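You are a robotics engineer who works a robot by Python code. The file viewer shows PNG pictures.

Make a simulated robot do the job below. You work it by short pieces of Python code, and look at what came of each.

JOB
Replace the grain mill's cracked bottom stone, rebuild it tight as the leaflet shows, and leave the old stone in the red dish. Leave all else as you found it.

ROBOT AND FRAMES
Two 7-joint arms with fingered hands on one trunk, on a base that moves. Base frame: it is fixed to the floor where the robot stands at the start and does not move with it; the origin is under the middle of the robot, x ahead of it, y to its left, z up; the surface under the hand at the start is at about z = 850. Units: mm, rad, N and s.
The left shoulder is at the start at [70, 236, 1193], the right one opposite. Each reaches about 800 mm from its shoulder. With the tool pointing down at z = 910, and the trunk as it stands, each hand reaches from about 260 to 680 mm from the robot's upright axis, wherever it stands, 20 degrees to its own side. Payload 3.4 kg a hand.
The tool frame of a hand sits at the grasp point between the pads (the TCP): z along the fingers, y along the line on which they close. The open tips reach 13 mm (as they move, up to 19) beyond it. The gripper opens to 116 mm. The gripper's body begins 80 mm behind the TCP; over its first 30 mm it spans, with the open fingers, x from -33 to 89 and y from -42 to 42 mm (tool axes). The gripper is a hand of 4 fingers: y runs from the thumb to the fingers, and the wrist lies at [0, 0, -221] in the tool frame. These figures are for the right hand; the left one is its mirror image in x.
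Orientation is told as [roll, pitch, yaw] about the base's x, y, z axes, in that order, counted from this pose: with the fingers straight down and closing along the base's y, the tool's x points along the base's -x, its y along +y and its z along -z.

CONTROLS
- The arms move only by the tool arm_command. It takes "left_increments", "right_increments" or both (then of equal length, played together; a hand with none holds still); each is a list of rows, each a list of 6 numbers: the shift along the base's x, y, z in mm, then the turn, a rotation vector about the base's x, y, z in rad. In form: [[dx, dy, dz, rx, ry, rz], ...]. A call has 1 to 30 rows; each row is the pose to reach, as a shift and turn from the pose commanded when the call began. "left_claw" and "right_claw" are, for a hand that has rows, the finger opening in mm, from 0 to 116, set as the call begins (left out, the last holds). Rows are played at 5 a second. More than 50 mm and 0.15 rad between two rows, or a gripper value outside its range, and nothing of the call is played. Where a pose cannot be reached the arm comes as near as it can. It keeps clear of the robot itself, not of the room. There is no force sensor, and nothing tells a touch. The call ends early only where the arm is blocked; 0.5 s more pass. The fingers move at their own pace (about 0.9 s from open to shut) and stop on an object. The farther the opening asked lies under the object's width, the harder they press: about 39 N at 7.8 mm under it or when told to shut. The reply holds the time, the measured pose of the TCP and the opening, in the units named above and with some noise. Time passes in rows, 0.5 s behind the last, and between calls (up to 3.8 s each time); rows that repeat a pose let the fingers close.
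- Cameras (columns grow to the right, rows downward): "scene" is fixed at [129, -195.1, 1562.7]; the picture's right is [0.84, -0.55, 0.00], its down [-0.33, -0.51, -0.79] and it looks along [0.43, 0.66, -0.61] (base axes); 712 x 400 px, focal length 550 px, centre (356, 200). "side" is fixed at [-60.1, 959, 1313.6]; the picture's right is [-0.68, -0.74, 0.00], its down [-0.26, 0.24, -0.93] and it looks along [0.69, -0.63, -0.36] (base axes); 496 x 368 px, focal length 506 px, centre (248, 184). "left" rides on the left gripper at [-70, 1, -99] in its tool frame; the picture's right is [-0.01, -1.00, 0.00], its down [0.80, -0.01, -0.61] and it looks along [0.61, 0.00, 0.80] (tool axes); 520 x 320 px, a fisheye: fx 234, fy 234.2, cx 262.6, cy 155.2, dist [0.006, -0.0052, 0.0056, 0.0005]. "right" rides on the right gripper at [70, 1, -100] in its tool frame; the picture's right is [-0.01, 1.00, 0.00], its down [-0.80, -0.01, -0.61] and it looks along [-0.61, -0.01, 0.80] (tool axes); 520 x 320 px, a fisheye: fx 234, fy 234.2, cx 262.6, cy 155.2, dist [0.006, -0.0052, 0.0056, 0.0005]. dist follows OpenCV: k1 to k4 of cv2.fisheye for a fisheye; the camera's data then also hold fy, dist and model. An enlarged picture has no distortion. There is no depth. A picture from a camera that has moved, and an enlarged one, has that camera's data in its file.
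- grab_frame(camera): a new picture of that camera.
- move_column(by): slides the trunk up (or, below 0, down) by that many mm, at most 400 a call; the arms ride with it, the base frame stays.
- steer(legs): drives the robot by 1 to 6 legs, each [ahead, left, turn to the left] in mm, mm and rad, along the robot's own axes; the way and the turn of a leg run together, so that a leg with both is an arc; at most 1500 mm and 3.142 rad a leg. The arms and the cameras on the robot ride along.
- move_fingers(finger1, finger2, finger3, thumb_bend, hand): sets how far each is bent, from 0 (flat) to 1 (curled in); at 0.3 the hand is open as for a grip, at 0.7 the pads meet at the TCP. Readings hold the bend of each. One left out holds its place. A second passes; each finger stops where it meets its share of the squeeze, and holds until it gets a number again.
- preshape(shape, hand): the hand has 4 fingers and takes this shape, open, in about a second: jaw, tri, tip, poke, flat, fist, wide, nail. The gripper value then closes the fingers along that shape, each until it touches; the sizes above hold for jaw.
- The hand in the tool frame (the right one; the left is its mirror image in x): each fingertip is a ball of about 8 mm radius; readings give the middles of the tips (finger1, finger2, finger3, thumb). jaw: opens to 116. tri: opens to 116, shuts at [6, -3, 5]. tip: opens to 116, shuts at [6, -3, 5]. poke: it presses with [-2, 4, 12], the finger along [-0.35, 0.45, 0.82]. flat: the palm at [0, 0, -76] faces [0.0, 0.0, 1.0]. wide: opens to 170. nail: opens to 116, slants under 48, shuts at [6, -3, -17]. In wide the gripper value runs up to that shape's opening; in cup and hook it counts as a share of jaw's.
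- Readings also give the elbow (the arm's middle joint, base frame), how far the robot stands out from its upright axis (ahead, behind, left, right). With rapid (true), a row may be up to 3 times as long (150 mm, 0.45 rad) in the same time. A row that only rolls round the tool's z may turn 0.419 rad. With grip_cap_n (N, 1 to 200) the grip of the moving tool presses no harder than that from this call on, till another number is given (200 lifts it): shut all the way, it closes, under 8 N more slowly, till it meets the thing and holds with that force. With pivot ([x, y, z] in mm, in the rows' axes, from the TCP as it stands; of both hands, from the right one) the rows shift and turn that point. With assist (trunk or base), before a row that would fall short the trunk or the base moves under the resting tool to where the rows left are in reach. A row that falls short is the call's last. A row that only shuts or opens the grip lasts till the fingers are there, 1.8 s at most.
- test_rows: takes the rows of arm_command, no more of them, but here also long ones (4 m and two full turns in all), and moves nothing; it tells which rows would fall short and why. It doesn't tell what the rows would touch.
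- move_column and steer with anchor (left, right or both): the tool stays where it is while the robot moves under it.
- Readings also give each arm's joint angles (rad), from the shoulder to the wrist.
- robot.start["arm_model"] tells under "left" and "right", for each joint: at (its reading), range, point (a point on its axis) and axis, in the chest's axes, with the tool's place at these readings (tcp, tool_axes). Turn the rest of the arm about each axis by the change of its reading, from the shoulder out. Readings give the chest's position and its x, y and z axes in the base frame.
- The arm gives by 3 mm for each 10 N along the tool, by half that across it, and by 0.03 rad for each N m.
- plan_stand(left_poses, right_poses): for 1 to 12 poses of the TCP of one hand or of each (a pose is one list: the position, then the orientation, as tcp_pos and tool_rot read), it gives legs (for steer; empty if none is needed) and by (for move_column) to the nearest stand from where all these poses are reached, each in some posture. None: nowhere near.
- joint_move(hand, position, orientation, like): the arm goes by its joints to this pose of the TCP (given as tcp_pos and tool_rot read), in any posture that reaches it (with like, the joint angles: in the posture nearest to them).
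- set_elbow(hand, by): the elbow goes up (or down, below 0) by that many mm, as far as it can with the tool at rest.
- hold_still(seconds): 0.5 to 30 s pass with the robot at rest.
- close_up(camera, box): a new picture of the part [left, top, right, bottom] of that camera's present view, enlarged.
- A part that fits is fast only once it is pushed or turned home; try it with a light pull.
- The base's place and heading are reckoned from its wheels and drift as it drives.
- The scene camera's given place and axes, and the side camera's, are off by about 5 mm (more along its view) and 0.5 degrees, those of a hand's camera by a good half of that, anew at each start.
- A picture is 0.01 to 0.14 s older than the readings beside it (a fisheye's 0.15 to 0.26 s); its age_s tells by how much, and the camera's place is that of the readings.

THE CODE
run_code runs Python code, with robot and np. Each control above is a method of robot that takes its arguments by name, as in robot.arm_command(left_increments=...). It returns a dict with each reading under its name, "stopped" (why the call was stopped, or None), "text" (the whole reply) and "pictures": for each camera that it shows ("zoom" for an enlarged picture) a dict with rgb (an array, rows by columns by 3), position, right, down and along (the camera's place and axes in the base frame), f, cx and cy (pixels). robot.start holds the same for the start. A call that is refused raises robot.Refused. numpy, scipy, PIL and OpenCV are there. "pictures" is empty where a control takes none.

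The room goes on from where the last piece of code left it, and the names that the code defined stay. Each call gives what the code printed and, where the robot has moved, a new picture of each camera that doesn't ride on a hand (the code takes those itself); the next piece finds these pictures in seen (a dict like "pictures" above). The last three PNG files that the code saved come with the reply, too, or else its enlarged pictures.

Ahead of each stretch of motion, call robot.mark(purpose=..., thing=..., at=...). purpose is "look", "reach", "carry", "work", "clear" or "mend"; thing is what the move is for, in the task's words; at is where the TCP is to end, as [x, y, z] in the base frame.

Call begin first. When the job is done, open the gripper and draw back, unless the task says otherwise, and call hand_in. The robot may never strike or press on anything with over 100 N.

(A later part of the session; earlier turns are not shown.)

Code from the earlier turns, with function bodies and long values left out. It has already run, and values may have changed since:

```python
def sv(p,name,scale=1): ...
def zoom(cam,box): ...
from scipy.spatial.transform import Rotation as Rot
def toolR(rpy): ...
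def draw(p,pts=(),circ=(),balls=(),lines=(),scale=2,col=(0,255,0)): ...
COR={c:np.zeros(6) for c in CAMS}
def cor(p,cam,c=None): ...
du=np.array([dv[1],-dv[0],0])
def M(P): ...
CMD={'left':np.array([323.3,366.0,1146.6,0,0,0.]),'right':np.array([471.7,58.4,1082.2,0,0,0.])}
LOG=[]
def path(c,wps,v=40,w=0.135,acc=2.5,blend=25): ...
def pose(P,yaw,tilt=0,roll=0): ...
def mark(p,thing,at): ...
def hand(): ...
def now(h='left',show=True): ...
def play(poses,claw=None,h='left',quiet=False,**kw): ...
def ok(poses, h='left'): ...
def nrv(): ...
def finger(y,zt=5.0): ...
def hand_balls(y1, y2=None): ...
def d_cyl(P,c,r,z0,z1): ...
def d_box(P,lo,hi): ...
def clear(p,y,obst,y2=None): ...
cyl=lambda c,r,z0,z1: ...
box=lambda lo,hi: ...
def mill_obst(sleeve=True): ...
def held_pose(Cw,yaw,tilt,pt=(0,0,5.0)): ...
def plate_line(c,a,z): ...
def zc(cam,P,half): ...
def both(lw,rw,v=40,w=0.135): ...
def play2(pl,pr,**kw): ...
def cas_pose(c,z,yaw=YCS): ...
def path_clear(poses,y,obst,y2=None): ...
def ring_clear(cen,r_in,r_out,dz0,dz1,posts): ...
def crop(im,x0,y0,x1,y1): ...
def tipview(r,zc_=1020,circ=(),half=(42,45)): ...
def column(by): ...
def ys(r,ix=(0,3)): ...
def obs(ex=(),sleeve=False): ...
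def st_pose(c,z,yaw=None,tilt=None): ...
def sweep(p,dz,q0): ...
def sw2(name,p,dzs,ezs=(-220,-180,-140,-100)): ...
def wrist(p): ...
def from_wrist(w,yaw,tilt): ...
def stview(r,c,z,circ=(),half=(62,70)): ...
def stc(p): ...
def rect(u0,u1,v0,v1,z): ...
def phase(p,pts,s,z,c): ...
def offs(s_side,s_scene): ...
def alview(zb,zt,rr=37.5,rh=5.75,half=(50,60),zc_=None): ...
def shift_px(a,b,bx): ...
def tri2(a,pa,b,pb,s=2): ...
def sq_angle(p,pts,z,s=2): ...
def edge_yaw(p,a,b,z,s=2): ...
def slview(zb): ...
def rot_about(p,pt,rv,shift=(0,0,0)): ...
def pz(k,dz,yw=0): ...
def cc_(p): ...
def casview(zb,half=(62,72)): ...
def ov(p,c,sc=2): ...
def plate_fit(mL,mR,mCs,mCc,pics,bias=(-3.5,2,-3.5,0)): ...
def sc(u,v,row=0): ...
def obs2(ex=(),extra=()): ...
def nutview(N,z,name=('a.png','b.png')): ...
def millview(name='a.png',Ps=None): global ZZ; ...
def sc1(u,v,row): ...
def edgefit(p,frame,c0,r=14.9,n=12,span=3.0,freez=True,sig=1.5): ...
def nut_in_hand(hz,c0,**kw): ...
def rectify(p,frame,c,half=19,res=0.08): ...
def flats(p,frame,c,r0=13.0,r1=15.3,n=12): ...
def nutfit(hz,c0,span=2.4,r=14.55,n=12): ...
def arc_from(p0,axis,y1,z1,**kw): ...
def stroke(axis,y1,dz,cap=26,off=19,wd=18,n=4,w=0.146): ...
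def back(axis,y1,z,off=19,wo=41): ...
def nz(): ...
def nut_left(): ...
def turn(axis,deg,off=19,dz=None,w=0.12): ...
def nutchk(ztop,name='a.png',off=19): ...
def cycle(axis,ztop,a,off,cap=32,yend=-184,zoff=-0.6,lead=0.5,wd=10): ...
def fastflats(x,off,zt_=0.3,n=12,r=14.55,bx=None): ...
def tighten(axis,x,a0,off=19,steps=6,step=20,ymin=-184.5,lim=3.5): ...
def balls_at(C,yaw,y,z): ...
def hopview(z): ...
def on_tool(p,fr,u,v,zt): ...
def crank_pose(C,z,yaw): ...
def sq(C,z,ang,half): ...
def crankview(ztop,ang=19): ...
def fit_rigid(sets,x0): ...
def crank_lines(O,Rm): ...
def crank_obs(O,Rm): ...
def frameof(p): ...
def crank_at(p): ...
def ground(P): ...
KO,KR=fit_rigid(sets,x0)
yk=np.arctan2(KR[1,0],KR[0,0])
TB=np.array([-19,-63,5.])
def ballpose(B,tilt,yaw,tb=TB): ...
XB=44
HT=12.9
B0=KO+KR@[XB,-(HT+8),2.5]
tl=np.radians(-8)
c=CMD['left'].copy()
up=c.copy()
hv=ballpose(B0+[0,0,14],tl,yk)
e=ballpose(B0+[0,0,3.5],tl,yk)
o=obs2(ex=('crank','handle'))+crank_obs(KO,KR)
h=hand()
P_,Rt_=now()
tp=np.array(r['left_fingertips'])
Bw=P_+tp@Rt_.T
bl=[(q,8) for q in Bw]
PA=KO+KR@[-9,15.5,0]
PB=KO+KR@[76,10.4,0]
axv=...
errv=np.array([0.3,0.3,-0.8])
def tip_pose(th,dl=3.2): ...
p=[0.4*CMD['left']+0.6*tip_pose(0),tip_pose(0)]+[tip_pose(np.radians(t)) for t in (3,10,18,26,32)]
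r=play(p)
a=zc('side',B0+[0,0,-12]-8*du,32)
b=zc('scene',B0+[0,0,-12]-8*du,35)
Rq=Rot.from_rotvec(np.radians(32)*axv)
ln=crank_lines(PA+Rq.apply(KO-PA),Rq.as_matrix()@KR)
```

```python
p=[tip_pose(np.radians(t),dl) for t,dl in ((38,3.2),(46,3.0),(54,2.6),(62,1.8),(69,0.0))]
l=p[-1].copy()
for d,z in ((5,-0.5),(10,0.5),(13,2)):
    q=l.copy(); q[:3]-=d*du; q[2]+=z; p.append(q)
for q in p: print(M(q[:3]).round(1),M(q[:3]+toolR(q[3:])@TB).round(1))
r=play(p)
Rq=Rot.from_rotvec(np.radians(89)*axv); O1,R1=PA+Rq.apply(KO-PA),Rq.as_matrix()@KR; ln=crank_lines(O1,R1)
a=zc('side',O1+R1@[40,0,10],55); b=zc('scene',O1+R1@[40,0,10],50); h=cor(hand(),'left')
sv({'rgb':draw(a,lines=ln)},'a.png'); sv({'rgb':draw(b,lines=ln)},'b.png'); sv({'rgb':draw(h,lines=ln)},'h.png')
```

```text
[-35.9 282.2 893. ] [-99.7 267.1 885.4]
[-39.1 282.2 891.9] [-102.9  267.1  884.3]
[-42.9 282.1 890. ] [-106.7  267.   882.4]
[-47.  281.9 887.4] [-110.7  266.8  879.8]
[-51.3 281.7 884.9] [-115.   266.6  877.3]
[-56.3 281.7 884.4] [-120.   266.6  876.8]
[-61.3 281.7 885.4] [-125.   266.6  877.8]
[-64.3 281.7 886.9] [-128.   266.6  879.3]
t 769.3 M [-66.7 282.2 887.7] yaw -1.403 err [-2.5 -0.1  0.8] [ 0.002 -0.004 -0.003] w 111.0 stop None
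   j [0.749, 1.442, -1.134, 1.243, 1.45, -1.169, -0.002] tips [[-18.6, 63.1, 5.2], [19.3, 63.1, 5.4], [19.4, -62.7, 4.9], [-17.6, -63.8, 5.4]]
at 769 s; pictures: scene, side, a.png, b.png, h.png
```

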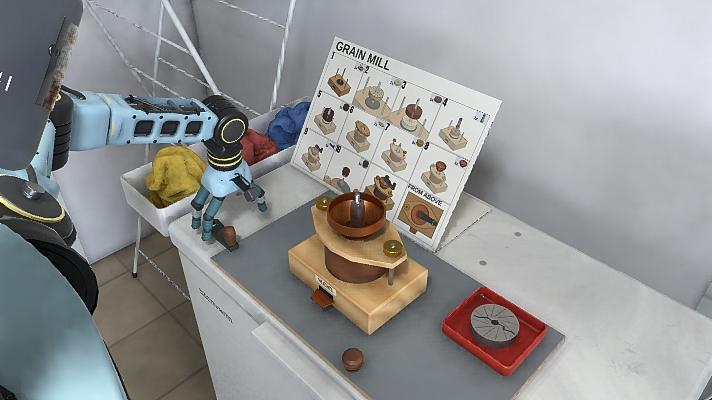

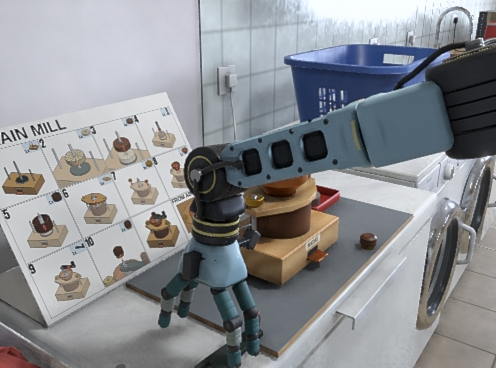

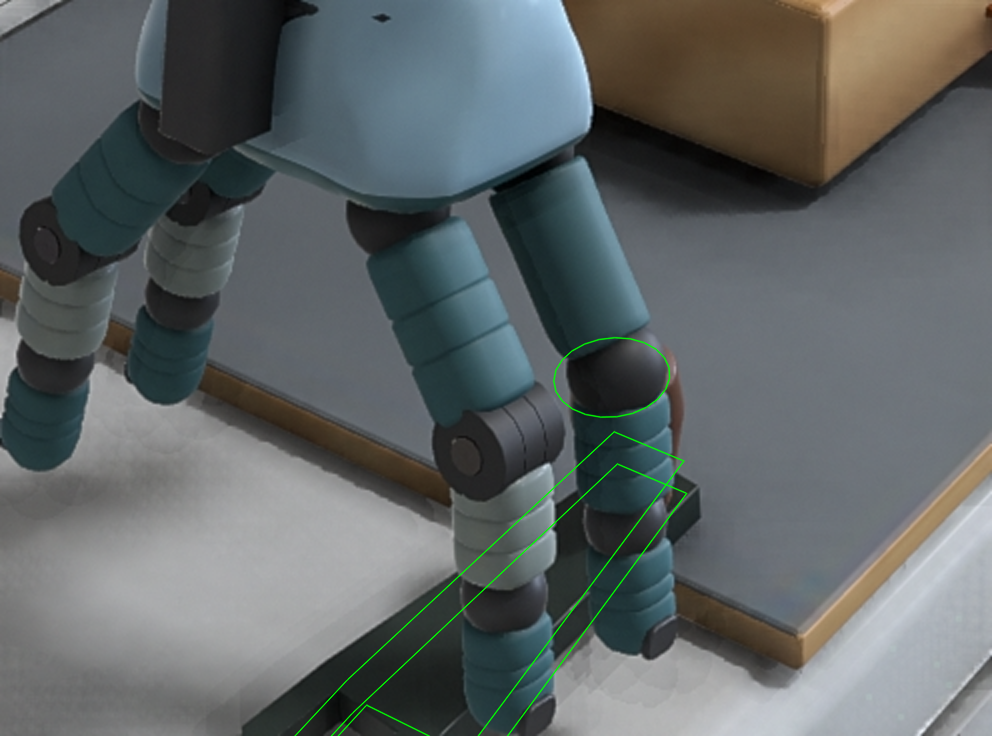

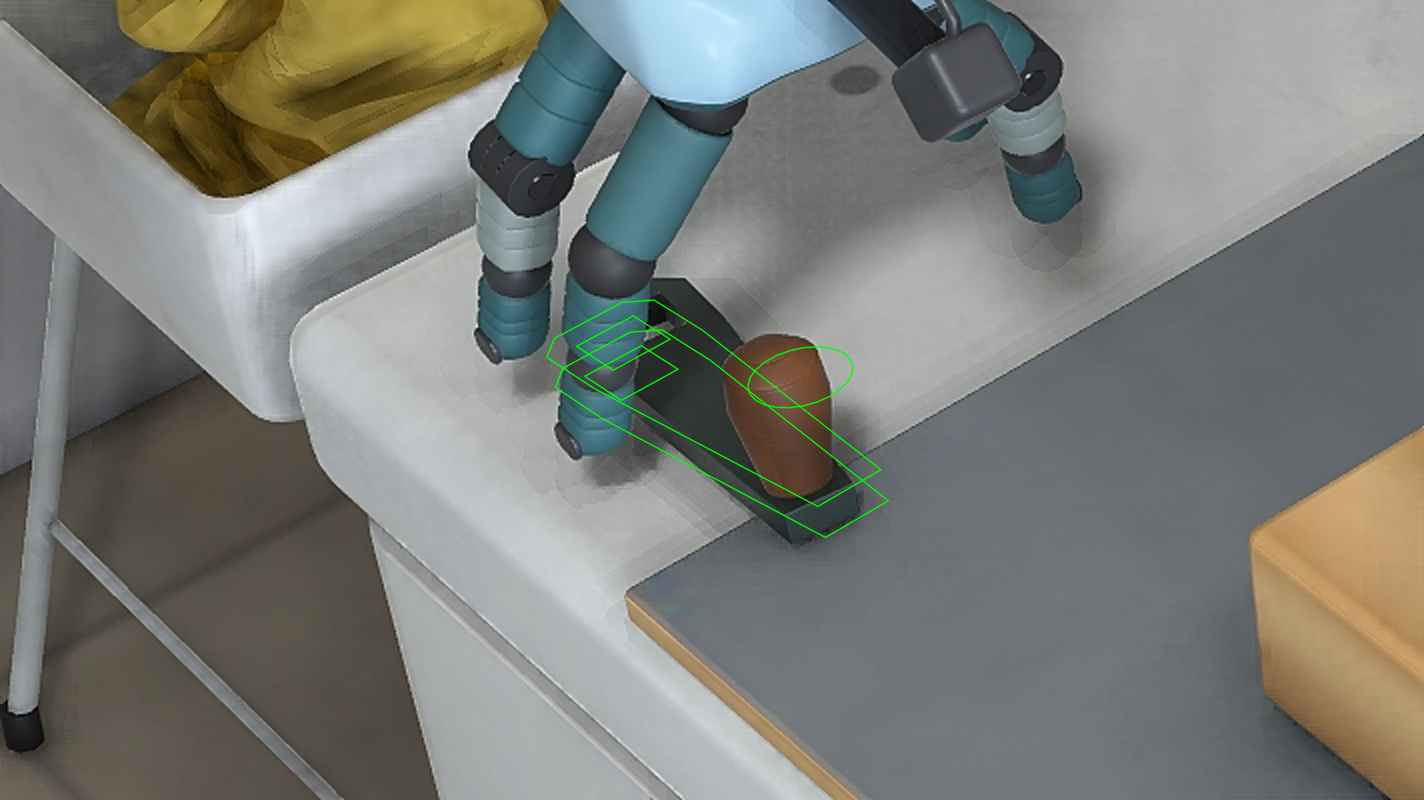

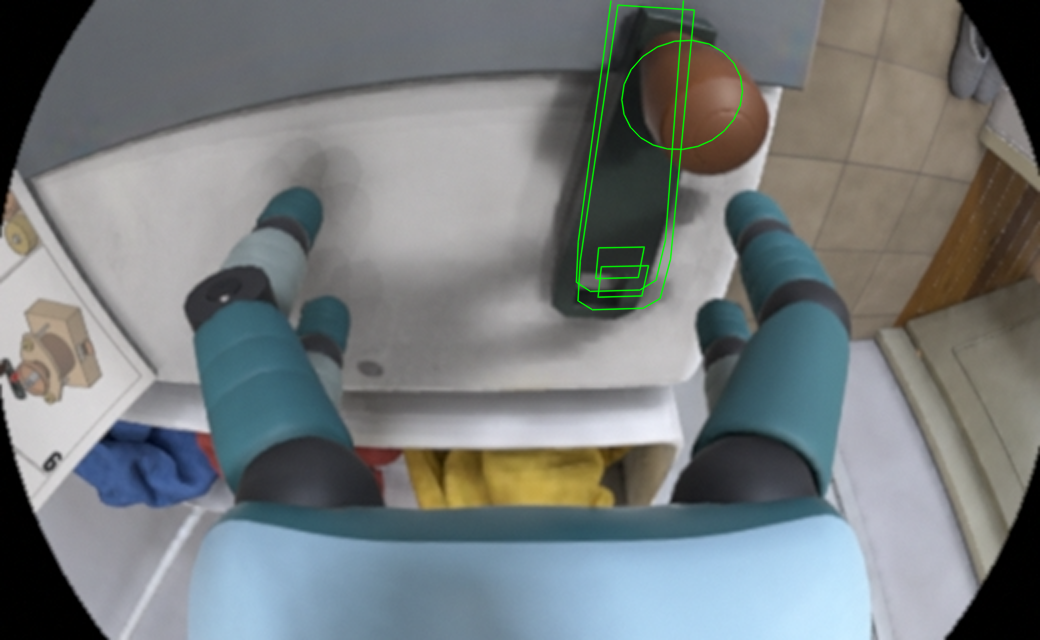

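```python
x0=np.r_[O1,Rot.from_matrix(R1).as_rotvec()]
sets=[(b,[((95.3,8.9,9),(853,482)),((95.3,-8.9,9),(787,519)),((95.3,-8.9,0),(794,545)),((95.3,8.9,0),(860,510)),((-9,15.5,9),(685,280))]),
(a,[((95.3,-8.9,9),(700,488)),((95.3,-8.9,0),(699,518)),((-9,15.5,9),(243,724)),((8.2,8.2,9),(340,690))])]
KO,KR=fit_rigid(sets,x0)
print(M(KO),KR.round(3),np.degrees(np.arctan2(KR[1,0],KR[0,0])))
for X,Y in ((-15.7,9.8),(-9,15.5),(20,14.8),(58,11.8),(75,10.5),(95.3,8.9)): print(X,M(KO+KR@[X,Y,0]).round(1),M(KO+KR@[X,-Y,0]).round(1))
ln=crank_lines(KO,KR)
hz=zoom('left',[260,0,400,170]); print(COR['left'])
sv({'rgb':draw(hz,lines=ln)},'h.png'); sv({'rgb':draw(a,lines=ln)},'a.png'); sv({'rgb':draw(b,lines=ln)},'b.png')
```

```text
rms 1.65 4.2
[-91.368 309.902 851.179] [[ 0.076  0.994 -0.077]
 [-0.991  0.084  0.108]
 [ 0.114  0.069  0.991]] -85.63502280873638
-15.7 [-79.5 324.1 850.1] [-98.9 326.6 848.7]
-9 [-74.8 316.7 851.2] [-105.5  320.8  849.1]
20 [-79.5 288.3 854.5] [-108.8  292.2  852.4]
58 [-87.7 251.3 858.6] [-111.   254.4  857. ]
75 [-91.3 234.7 860.4] [-112.1  237.5  859. ]
95.3 [-95.7 215.  862.6] [-113.3  217.3  861.4]
[ 0.504  4.132 -2.89   0.002  0.003  0.002]
at 769 s; pictures: h.png, a.png, b.png
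```

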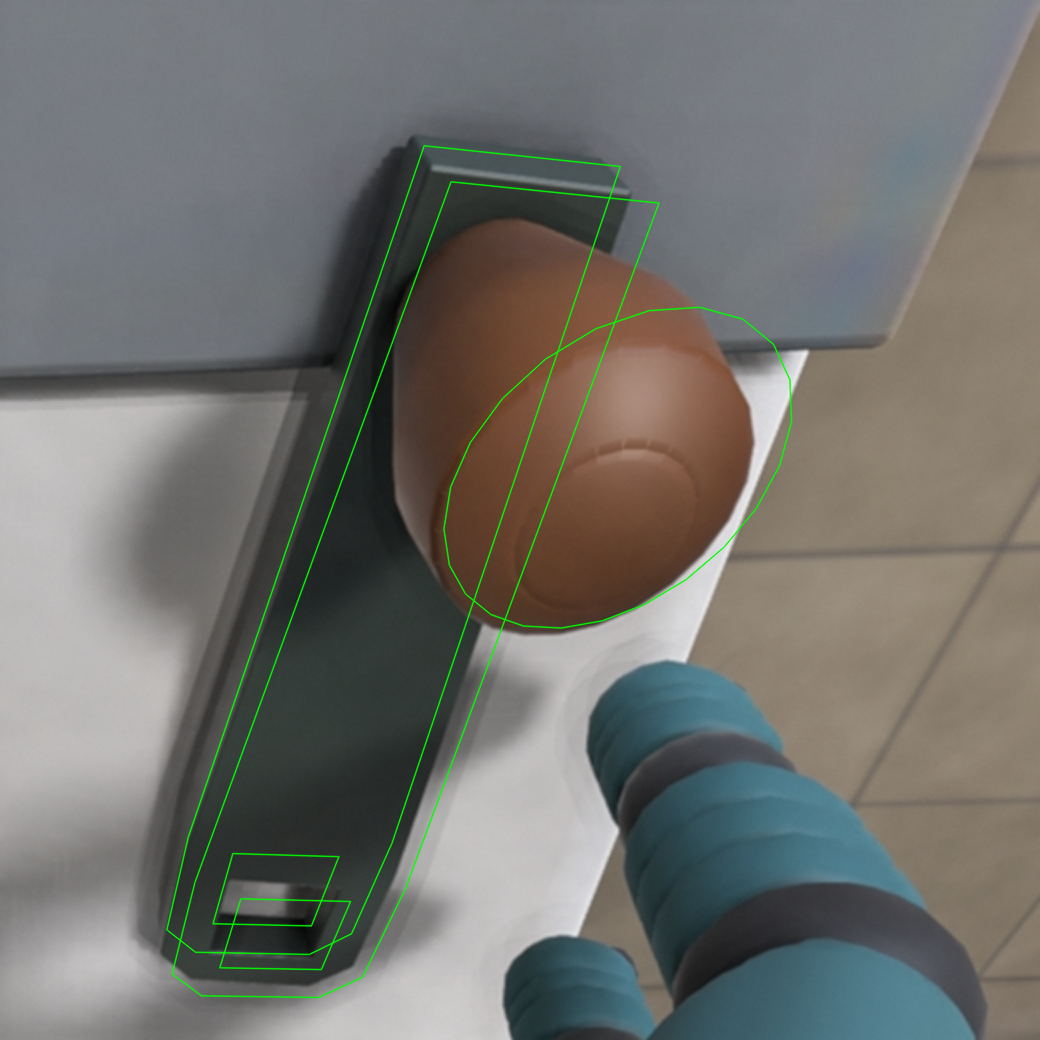

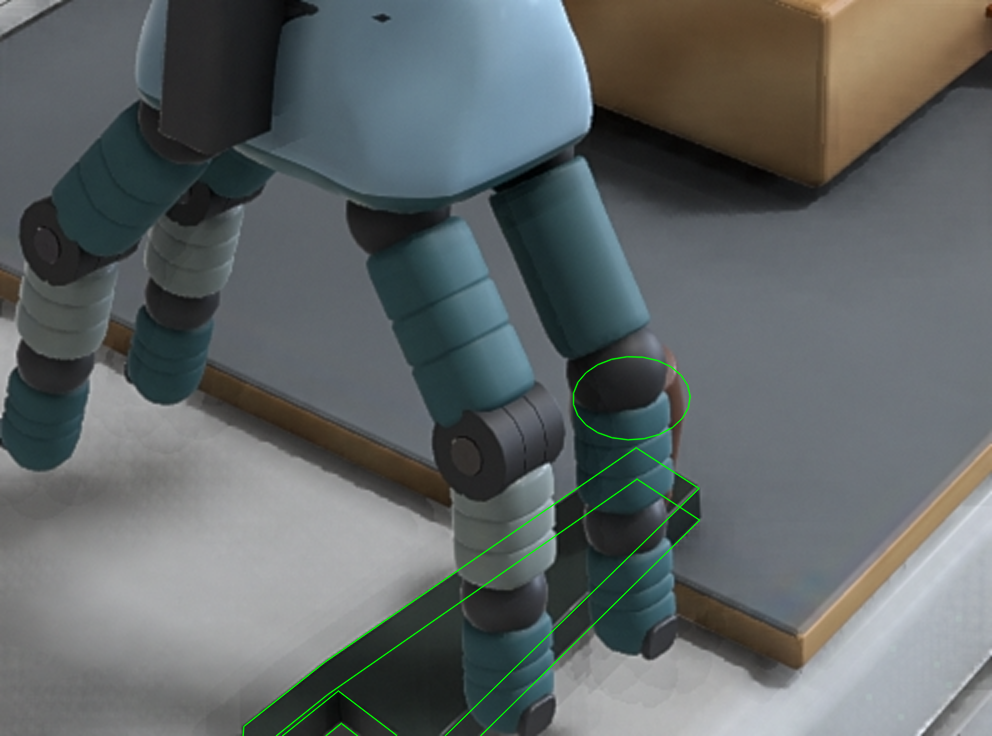

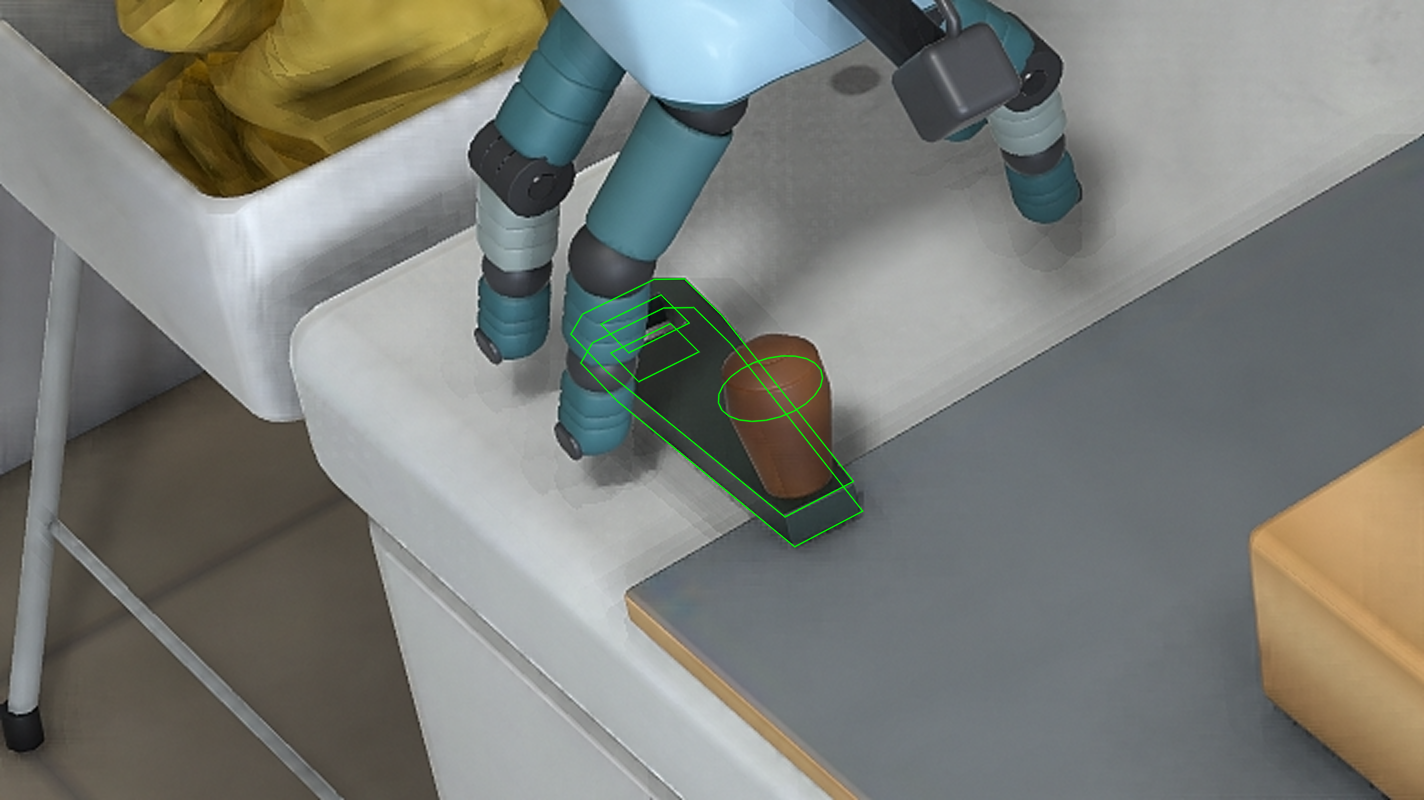

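```python
yk=np.radians(-85.6); sl=np.radians(6.05)
Xd=np.array([np.cos(yk)*np.cos(sl),np.sin(yk)*np.cos(sl),np.sin(sl)]); Yd=np.array([-np.sin(yk),np.cos(yk),0]); Zd=np.cross(Xd,Yd)
topmid=KO+KR@[44,0,9]; KR=np.c_[Xd,Yd,Zd]; KO=topmid-KR@[44,0,9]; KO[2]=850.3+15.7*np.sin(sl)
GP=pose(KO+KR@[44,0,10.6],yk,sl); print(M(GP[:3]))
c=CMD['left'].copy(); hv=GP.copy(); hv[:3]+=20*Zd; e=GP.copy(); e[:3]+=7*Zd
m1=0.5*(c+hv); m1[2]=892
p=path(c,[(m1,16),(hv,16),(e,8)],w=0.1,acc=1.5)
o=obs2(ex=('crank','handle','mat'))+crank_obs(KO,KR)
for q in p: print(M(q[:3]).round(1),clear(q,63,o)[:1],clear(q,45,o)[:1],clear(q,31,o)[:2])
print(ok(p+[GP]))
```

```text
[-97.885 267.872 867.133]
[-68.1 280.4 888.1] [(17.9, 'arm', 'tip')] [(7.2, 'arm', 'tip')] [(7.0, 'arm', 'tip'), (10.7, 'handle', 'mid')]
[-79.1 276.5 890.5] [(27.1, 'handle', 'mid')] [(15.4, 'arm', 'tip')] [(10.3, 'arm', 'tip'), (12.4, 'handle', 'tip')]
[-91.1 272.2 888.8] [(36.5, 'handle', 'mid')] [(23.4, 'arm', 'tip')] [(13.9, 'arm', 'tip'), (14.8, 'handle', 'tip')]
[-97.3 269.7 883.1] [(40.7, 'handle', 'mid')] [(24.8, 'arm', 'tip')] [(12.7, 'arm', 'tip'), (17.8, 'handle', 'tip')]
[-97.7 268.8 876.4] [(37.6, 'handle', 'prox')] [(23.1, 'arm', 'tip')] [(9.6, 'arm', 'tip'), (18.0, 'handle', 'tip')]
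[-97.8 268.6 874.1] [(36.2, 'handle', 'prox')] [(22.8, 'arm', 'tip')] [(9.0, 'arm', 'tip'), (18.0, 'handle', 'tip')]
True
at 769 s; pictures: scene, side
```

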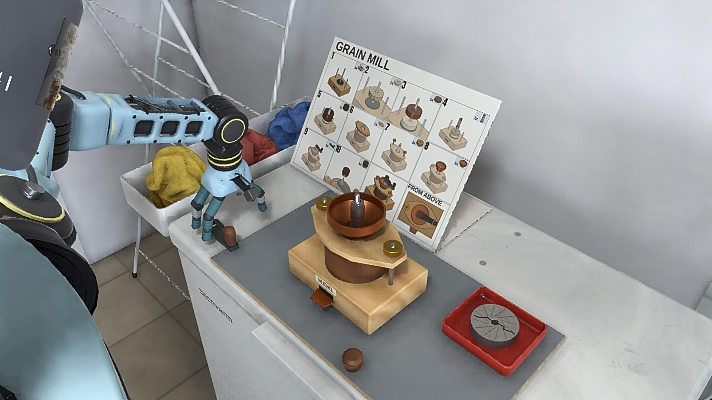

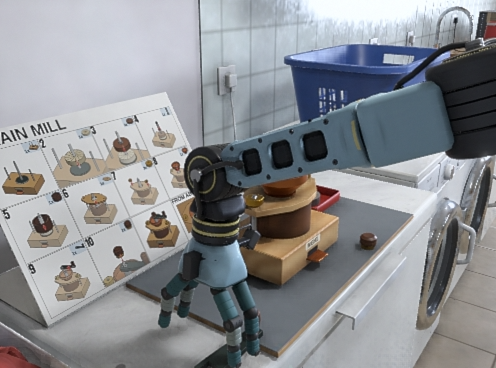

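```python
mark('mend','crank',GP)
r=play(p,claw=44)
h=hand(); P_,Rt_=now(); tp=np.array(r['left_fingertips']); Bw=P_+tp@Rt_.T
print([( (q-KO)@KR).round(1) for q in Bw])
ln=crank_lines(KO,KR); bl=[(q,8) for q in Bw]
hz=zoom('left',[172,20,352,200])
a=zc('side',KO+KR@[40,0,10],50); b=zc('scene',KO+KR@[40,0,10],40)
sv({'rgb':draw(hz,lines=ln,balls=bl)},'h.png'); sv({'rgb':draw(a,lines=ln,balls=bl)},'a.png'); sv({'rgb':draw(b,lines=ln,balls=bl)},'b.png')
```

```text
t 771.0 M [-98.4 269.  876.4] yaw -1.494 err [-0.6  0.2  2.3] [ 0.005 -0.003 -0.002] w 41.9 stop None
   j [0.66, 1.501, -1.147, 1.187, 1.819, -1.127, -0.333] tips [[-18.7, 28.2, 4.1], [18.7, 27.8, 3.9], [19.0, -27.2, 4.0], [-18.6, -29.0, 4.2]]
now M [-99.1 270.1 874.6] err [-1.6  1.2  0.5] [ 0.002 -0.002 -0.003]
[array([61.5, 26.6, 14.1]), array([24.1, 26.3, 14.4]), array([ 23.7, -28.7,  14.2]), array([ 61.3, -30.6,  13.9])]
at 771 s; pictures: scene, side, h.png, a.png, b.png
```

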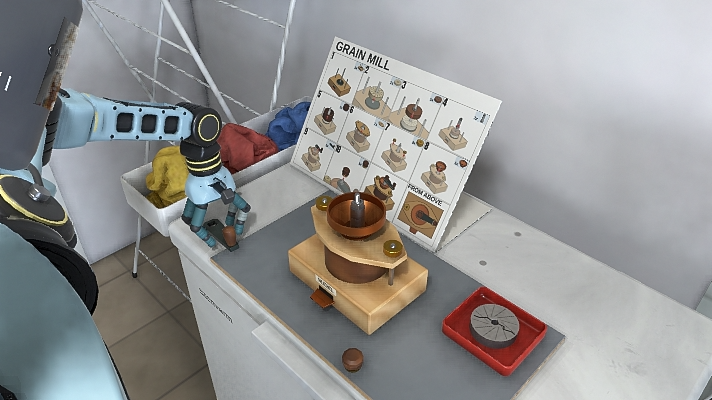

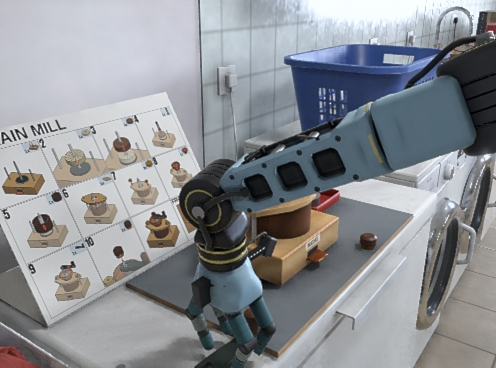

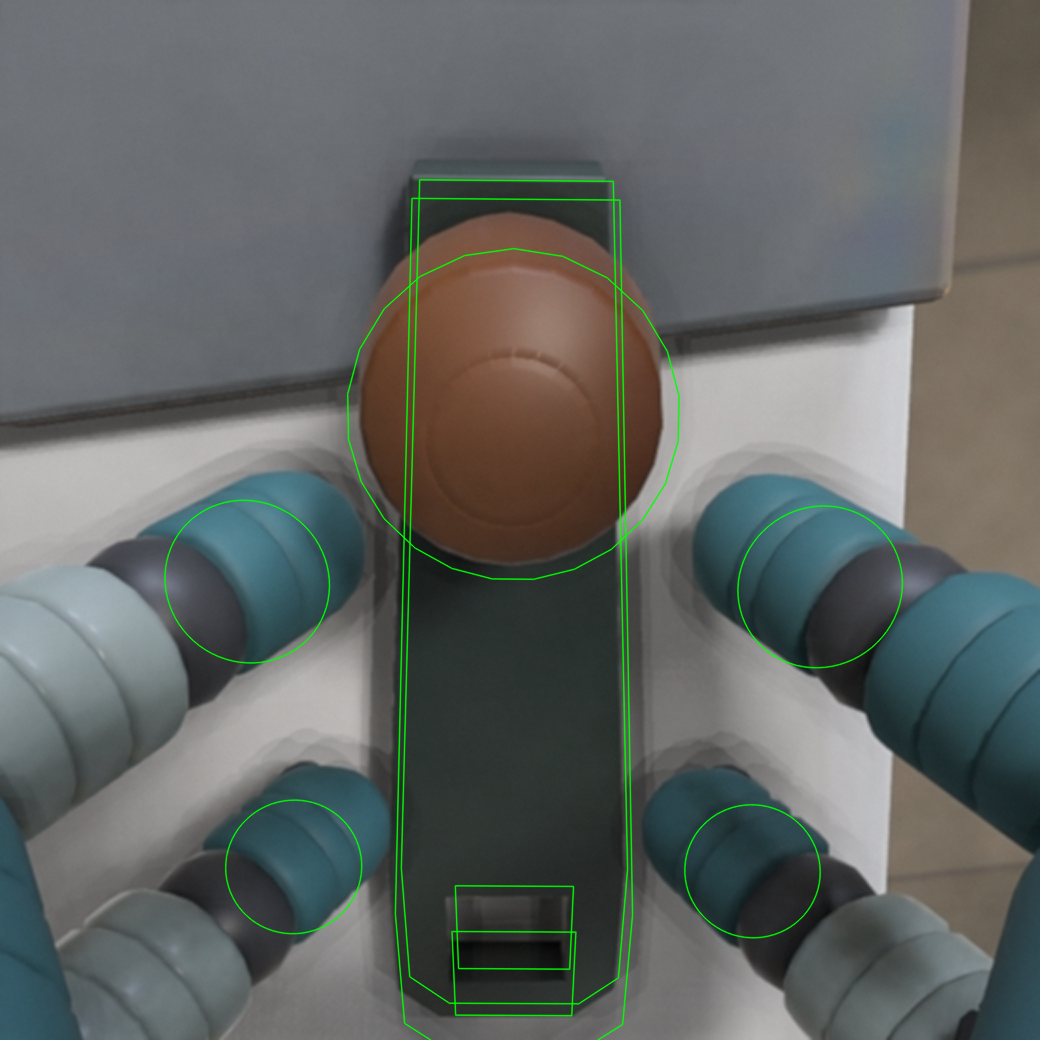

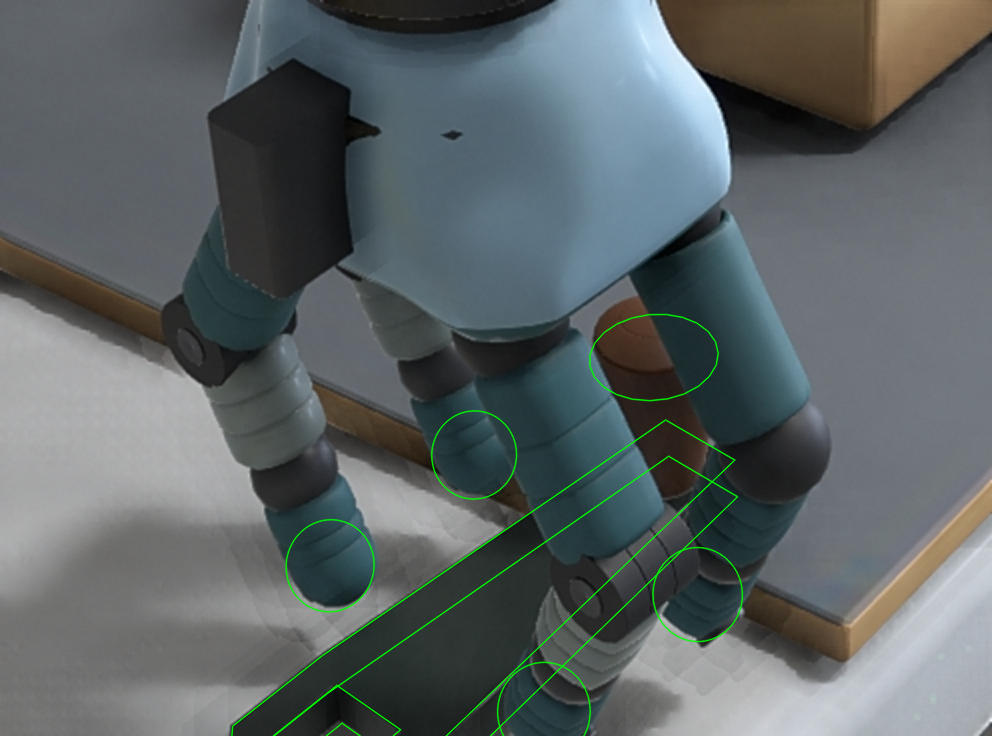

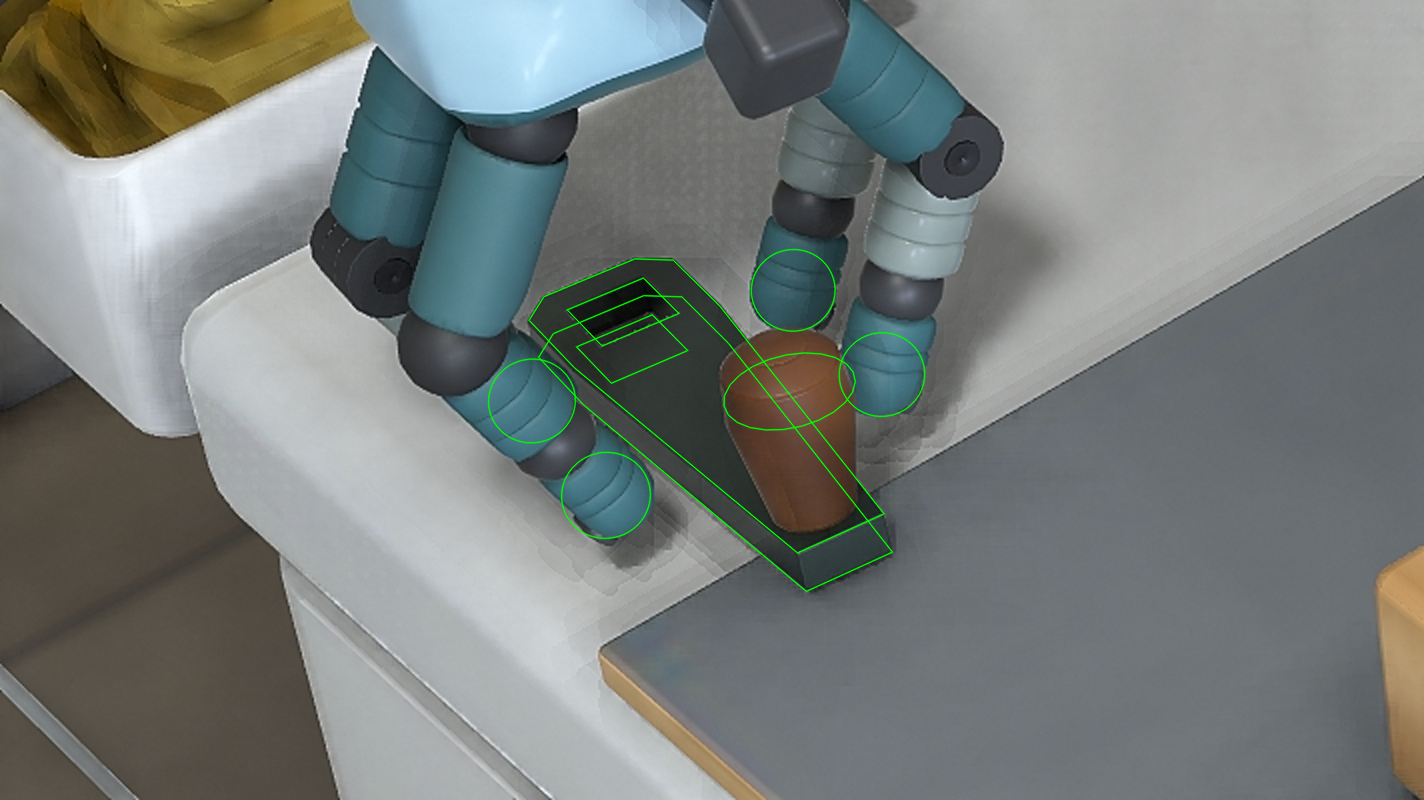

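```python
e=CMD['left'].copy(); e[:3]+=-8.6*Zd+1.0*Yd+0.8*Xd
r=play(path(CMD['left'],[e],v=5,acc=1.2),quiet=True)
P_,Rt_=now(); Bw=P_+np.array(r['left_fingertips'])@Rt_.T; print([( (q-KO)@KR).round(1) for q in Bw],Bw[:,2].round(1))
r=play([e]*4,claw=0,grip_cap_n=22)
P_,Rt_=now(); Bw=P_+np.array(r['left_fingertips'])@Rt_.T; print([( (q-KO)@KR).round(1) for q in Bw],Bw[:,2].round(1))
bl=[(q,8) for q in Bw]
hz=zoom('left',[172,20,352,200])
a=zc('side',KO+KR@[40,0,10],40); b=zc('scene',KO+KR@[40,0,10],40)
sv({'rgb':draw(hz)},'h.png'); sv({'rgb':draw(a,lines=ln,balls=bl)},'a.png'); sv({'rgb':draw(b,lines=ln,balls=bl)},'b.png')
```

```text
now M [-98.4 269.  866.6] err [-1.8  1.9  1. ] [ 0.003 -0.003 -0.001]
[array([61.8, 28.3,  6.1]), array([23.8, 29.2,  5.3]), array([ 24.1, -30.8,   7. ]), array([ 62. , -31.4,   6.1])] [864.5 859.8 861.4 864.5]
t 773.9 M [-96.3 266.5 867.4] yaw -1.494 err [ 0.7 -0.2  1.8] [ 0.005 -0.003 -0.002] w 22.0 stop None
   j [0.654, 1.482, -1.15, 1.173, 1.813, -1.117, -0.333] tips [[-19.2, 17.2, 4.0], [19.2, 18.1, 3.7], [19.4, -20.2, 4.2], [-18.7, -16.0, 4.2]]
now M [-98.4 268.9 866.4] err [-1.8  1.8  0.8] [ 0.003 -0.002 -0.001]
[array([62.2, 16.5,  6. ]), array([23.8, 17.5,  6.4]), array([ 23.5, -20.8,   5.8]), array([ 61.6, -16.7,   5.7])] [864.5 860.8 860.2 864.1]
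at 774 s; pictures: scene, side, h.png, a.png, b.png
```

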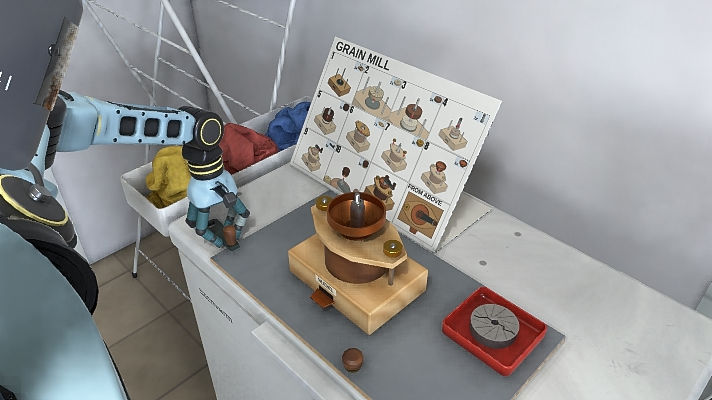

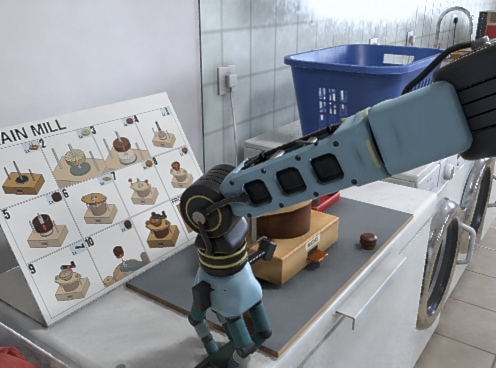

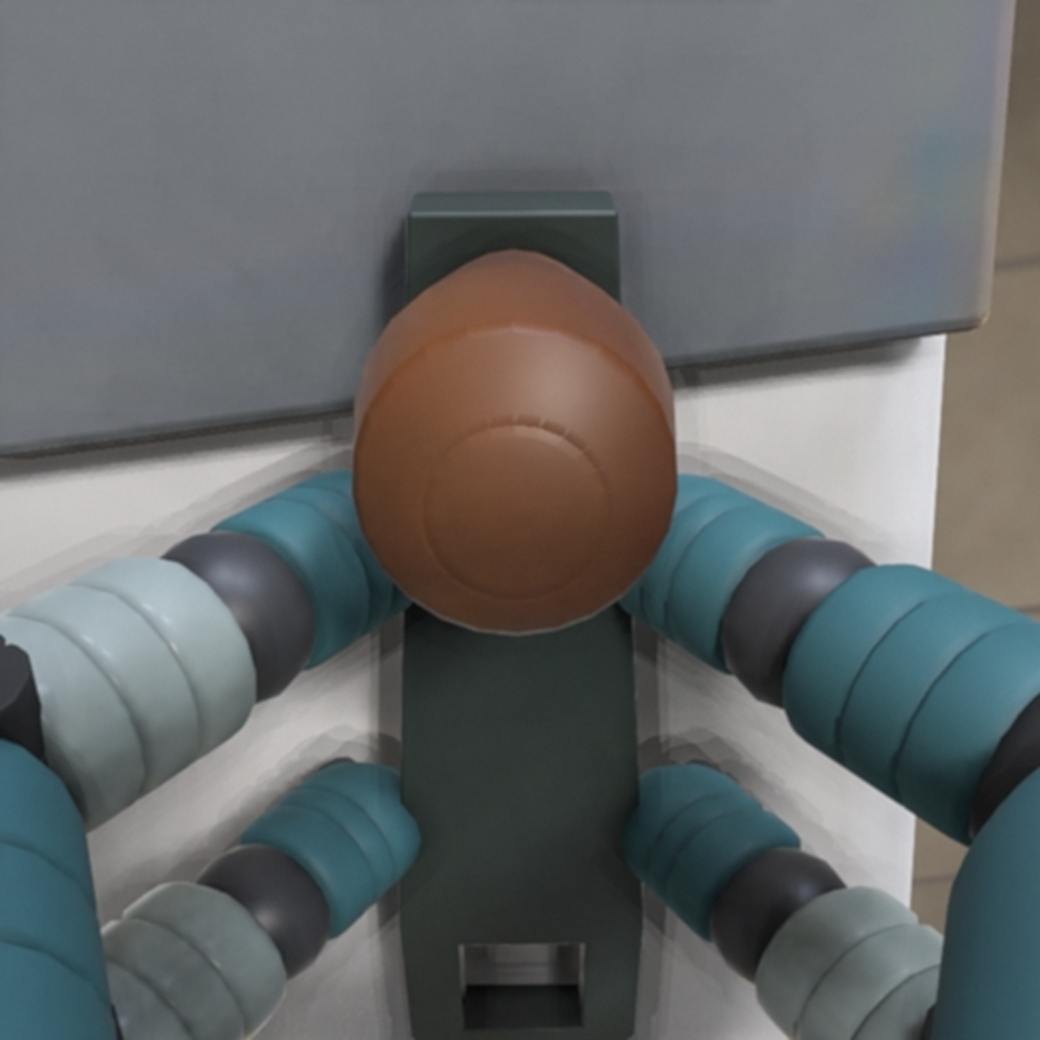

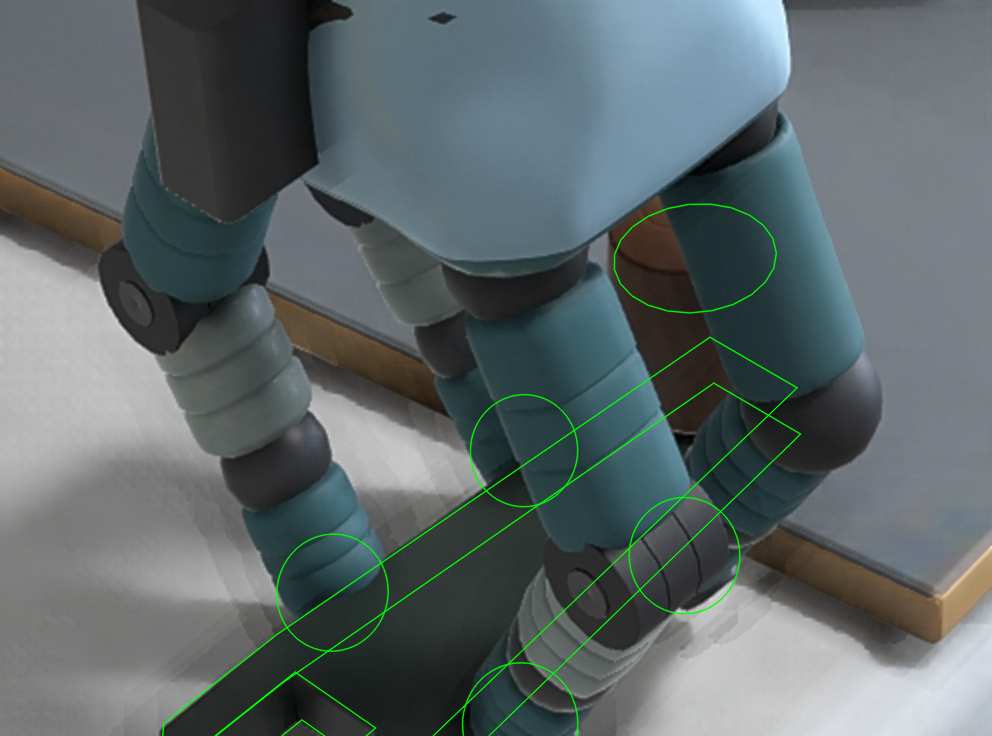

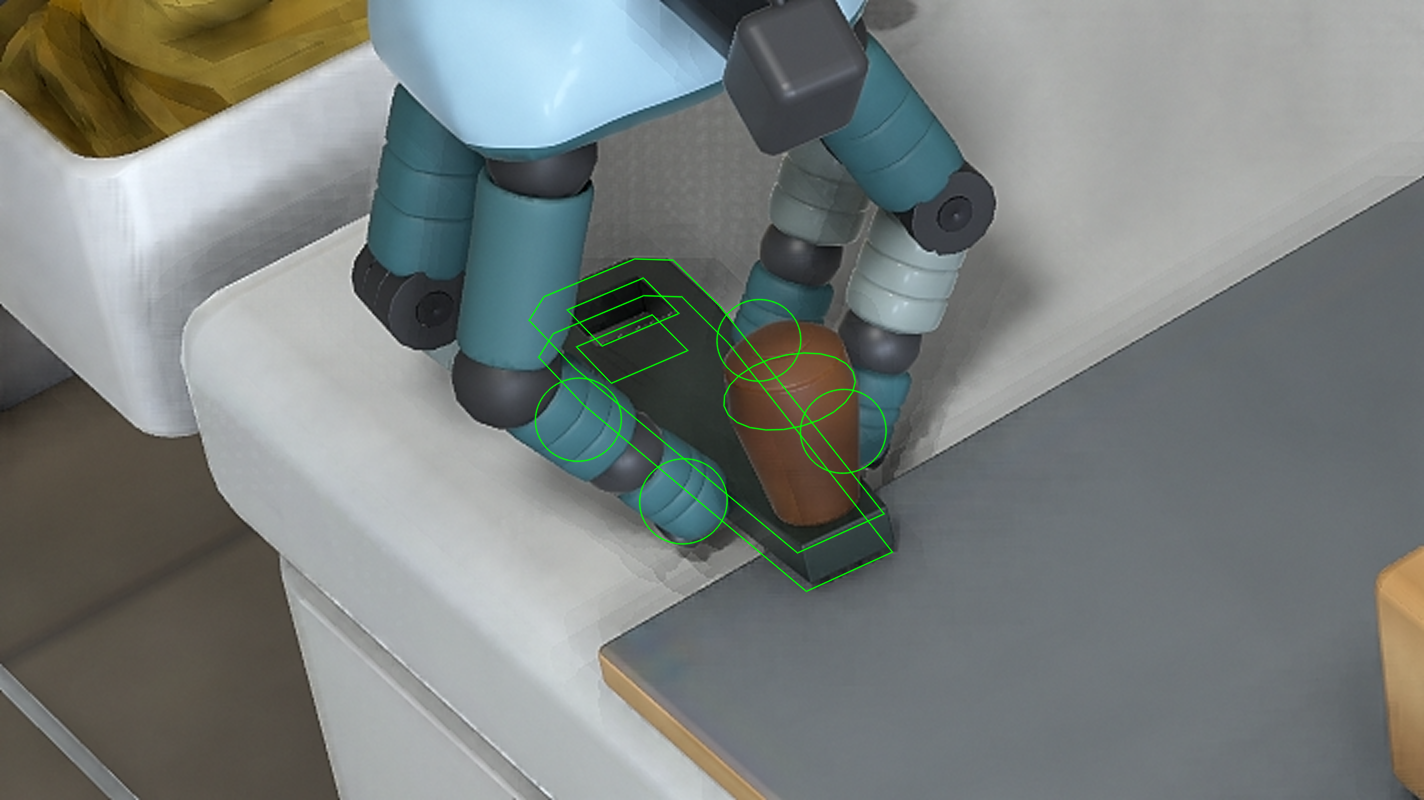

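```python
for i,(cm,hh,rr) in enumerate(LOG):
    if hh!='left': continue
    m=M(cm[:3]); w_=rr['left_gripper_width']
    if 5<w_<32 and ((abs(m[0])<12 and -55<m[1]<-25) or (m[1]>200 and abs(cm[5]+1.355)<0.2 and rr['clock']>700) or (m[1]>280 and m[2]<870)):
        print(i,rr['clock'],m.round(1),w_,rr['left_fingertips'])
a=zc('side',KO+KR@[24,16,7],16); sv(a,'a.png',2)
b=zc('scene',KO+KR@[55,-14,7],20); sv(b,'b.png',2)
hz=zoom('left',[212,110,312,210]); sv(hz,'h.png',2)
```

```text
19 62.9 [   1.2  -42.  1038. ] 22.1 [[-19.4, 18.5, 4.1], [18.6, 20.3, 4.4], [18.8, -20.5, 4.7], [-18.4, -15.7, 3.3]]
20 65.6 [   1.2  -41.3 1074.8] 22.4 [[-19.4, 18.5, 4.1], [18.6, 20.3, 4.4], [18.8, -20.5, 4.7], [-18.4, -15.7, 3.3]]
21 70.0 [-22.  300.  863.2] 22.4 [[-19.4, 18.5, 4.1], [18.6, 20.3, 4.4], [18.8, -19.5, 4.4], [-18.4, -15.7, 3.3]]
22 71.6 [-38.  300.  862.3] 22.4 [[-19.4, 18.5, 4.1], [18.6, 20.3, 4.4], [18.8, -19.5, 4.4], [-18.4, -15.7, 3.3]]
252 741.6 [-38.1 301.1 860.5] 22.5 [[-18.3, 16.9, 4.3], [18.4, 18.9, 3.5], [19.5, -20.4, 3.2], [-19.2, -17.6, 4.2]]
254 745.0 [-38.1 301.1 856.3] 23.1 [[-18.8, 17.1, 3.8], [19.0, 20.0, 4.0], [18.6, -21.2, 3.8], [-18.6, -16.0, 2.9]]
255 746.4 [-38.1 301.1 873. ] 23.1 [[-18.8, 17.1, 3.8], [19.0, 20.0, 4.0], [18.6, -21.2, 3.8], [-18.6, -16.0, 2.9]]
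256 747.6 [-38.1 301.1 928. ] 23.1 [[-18.8, 17.1, 3.8], [19.0, 20.0, 4.0], [18.6, -21.2, 3.8], [-18.6, -16.0, 2.9]]
261 759.9 [-54.7 270.  877.7] 5.2 [[-18.8, 10.9, 4.2], [19.7, 9.3, 4.7], [19.6, -10.0, 4.5], [-18.9, -7.8, 4.5]]
268 773.9 [-97.  266.8 865.6] 22.0 [[-19.2, 17.2, 4.0], [19.2, 18.1, 3.7], [19.4, -20.2, 4.2], [-18.7, -16.0, 4.2]]
at 774 s; pictures: a.png, b.png, h.png
```

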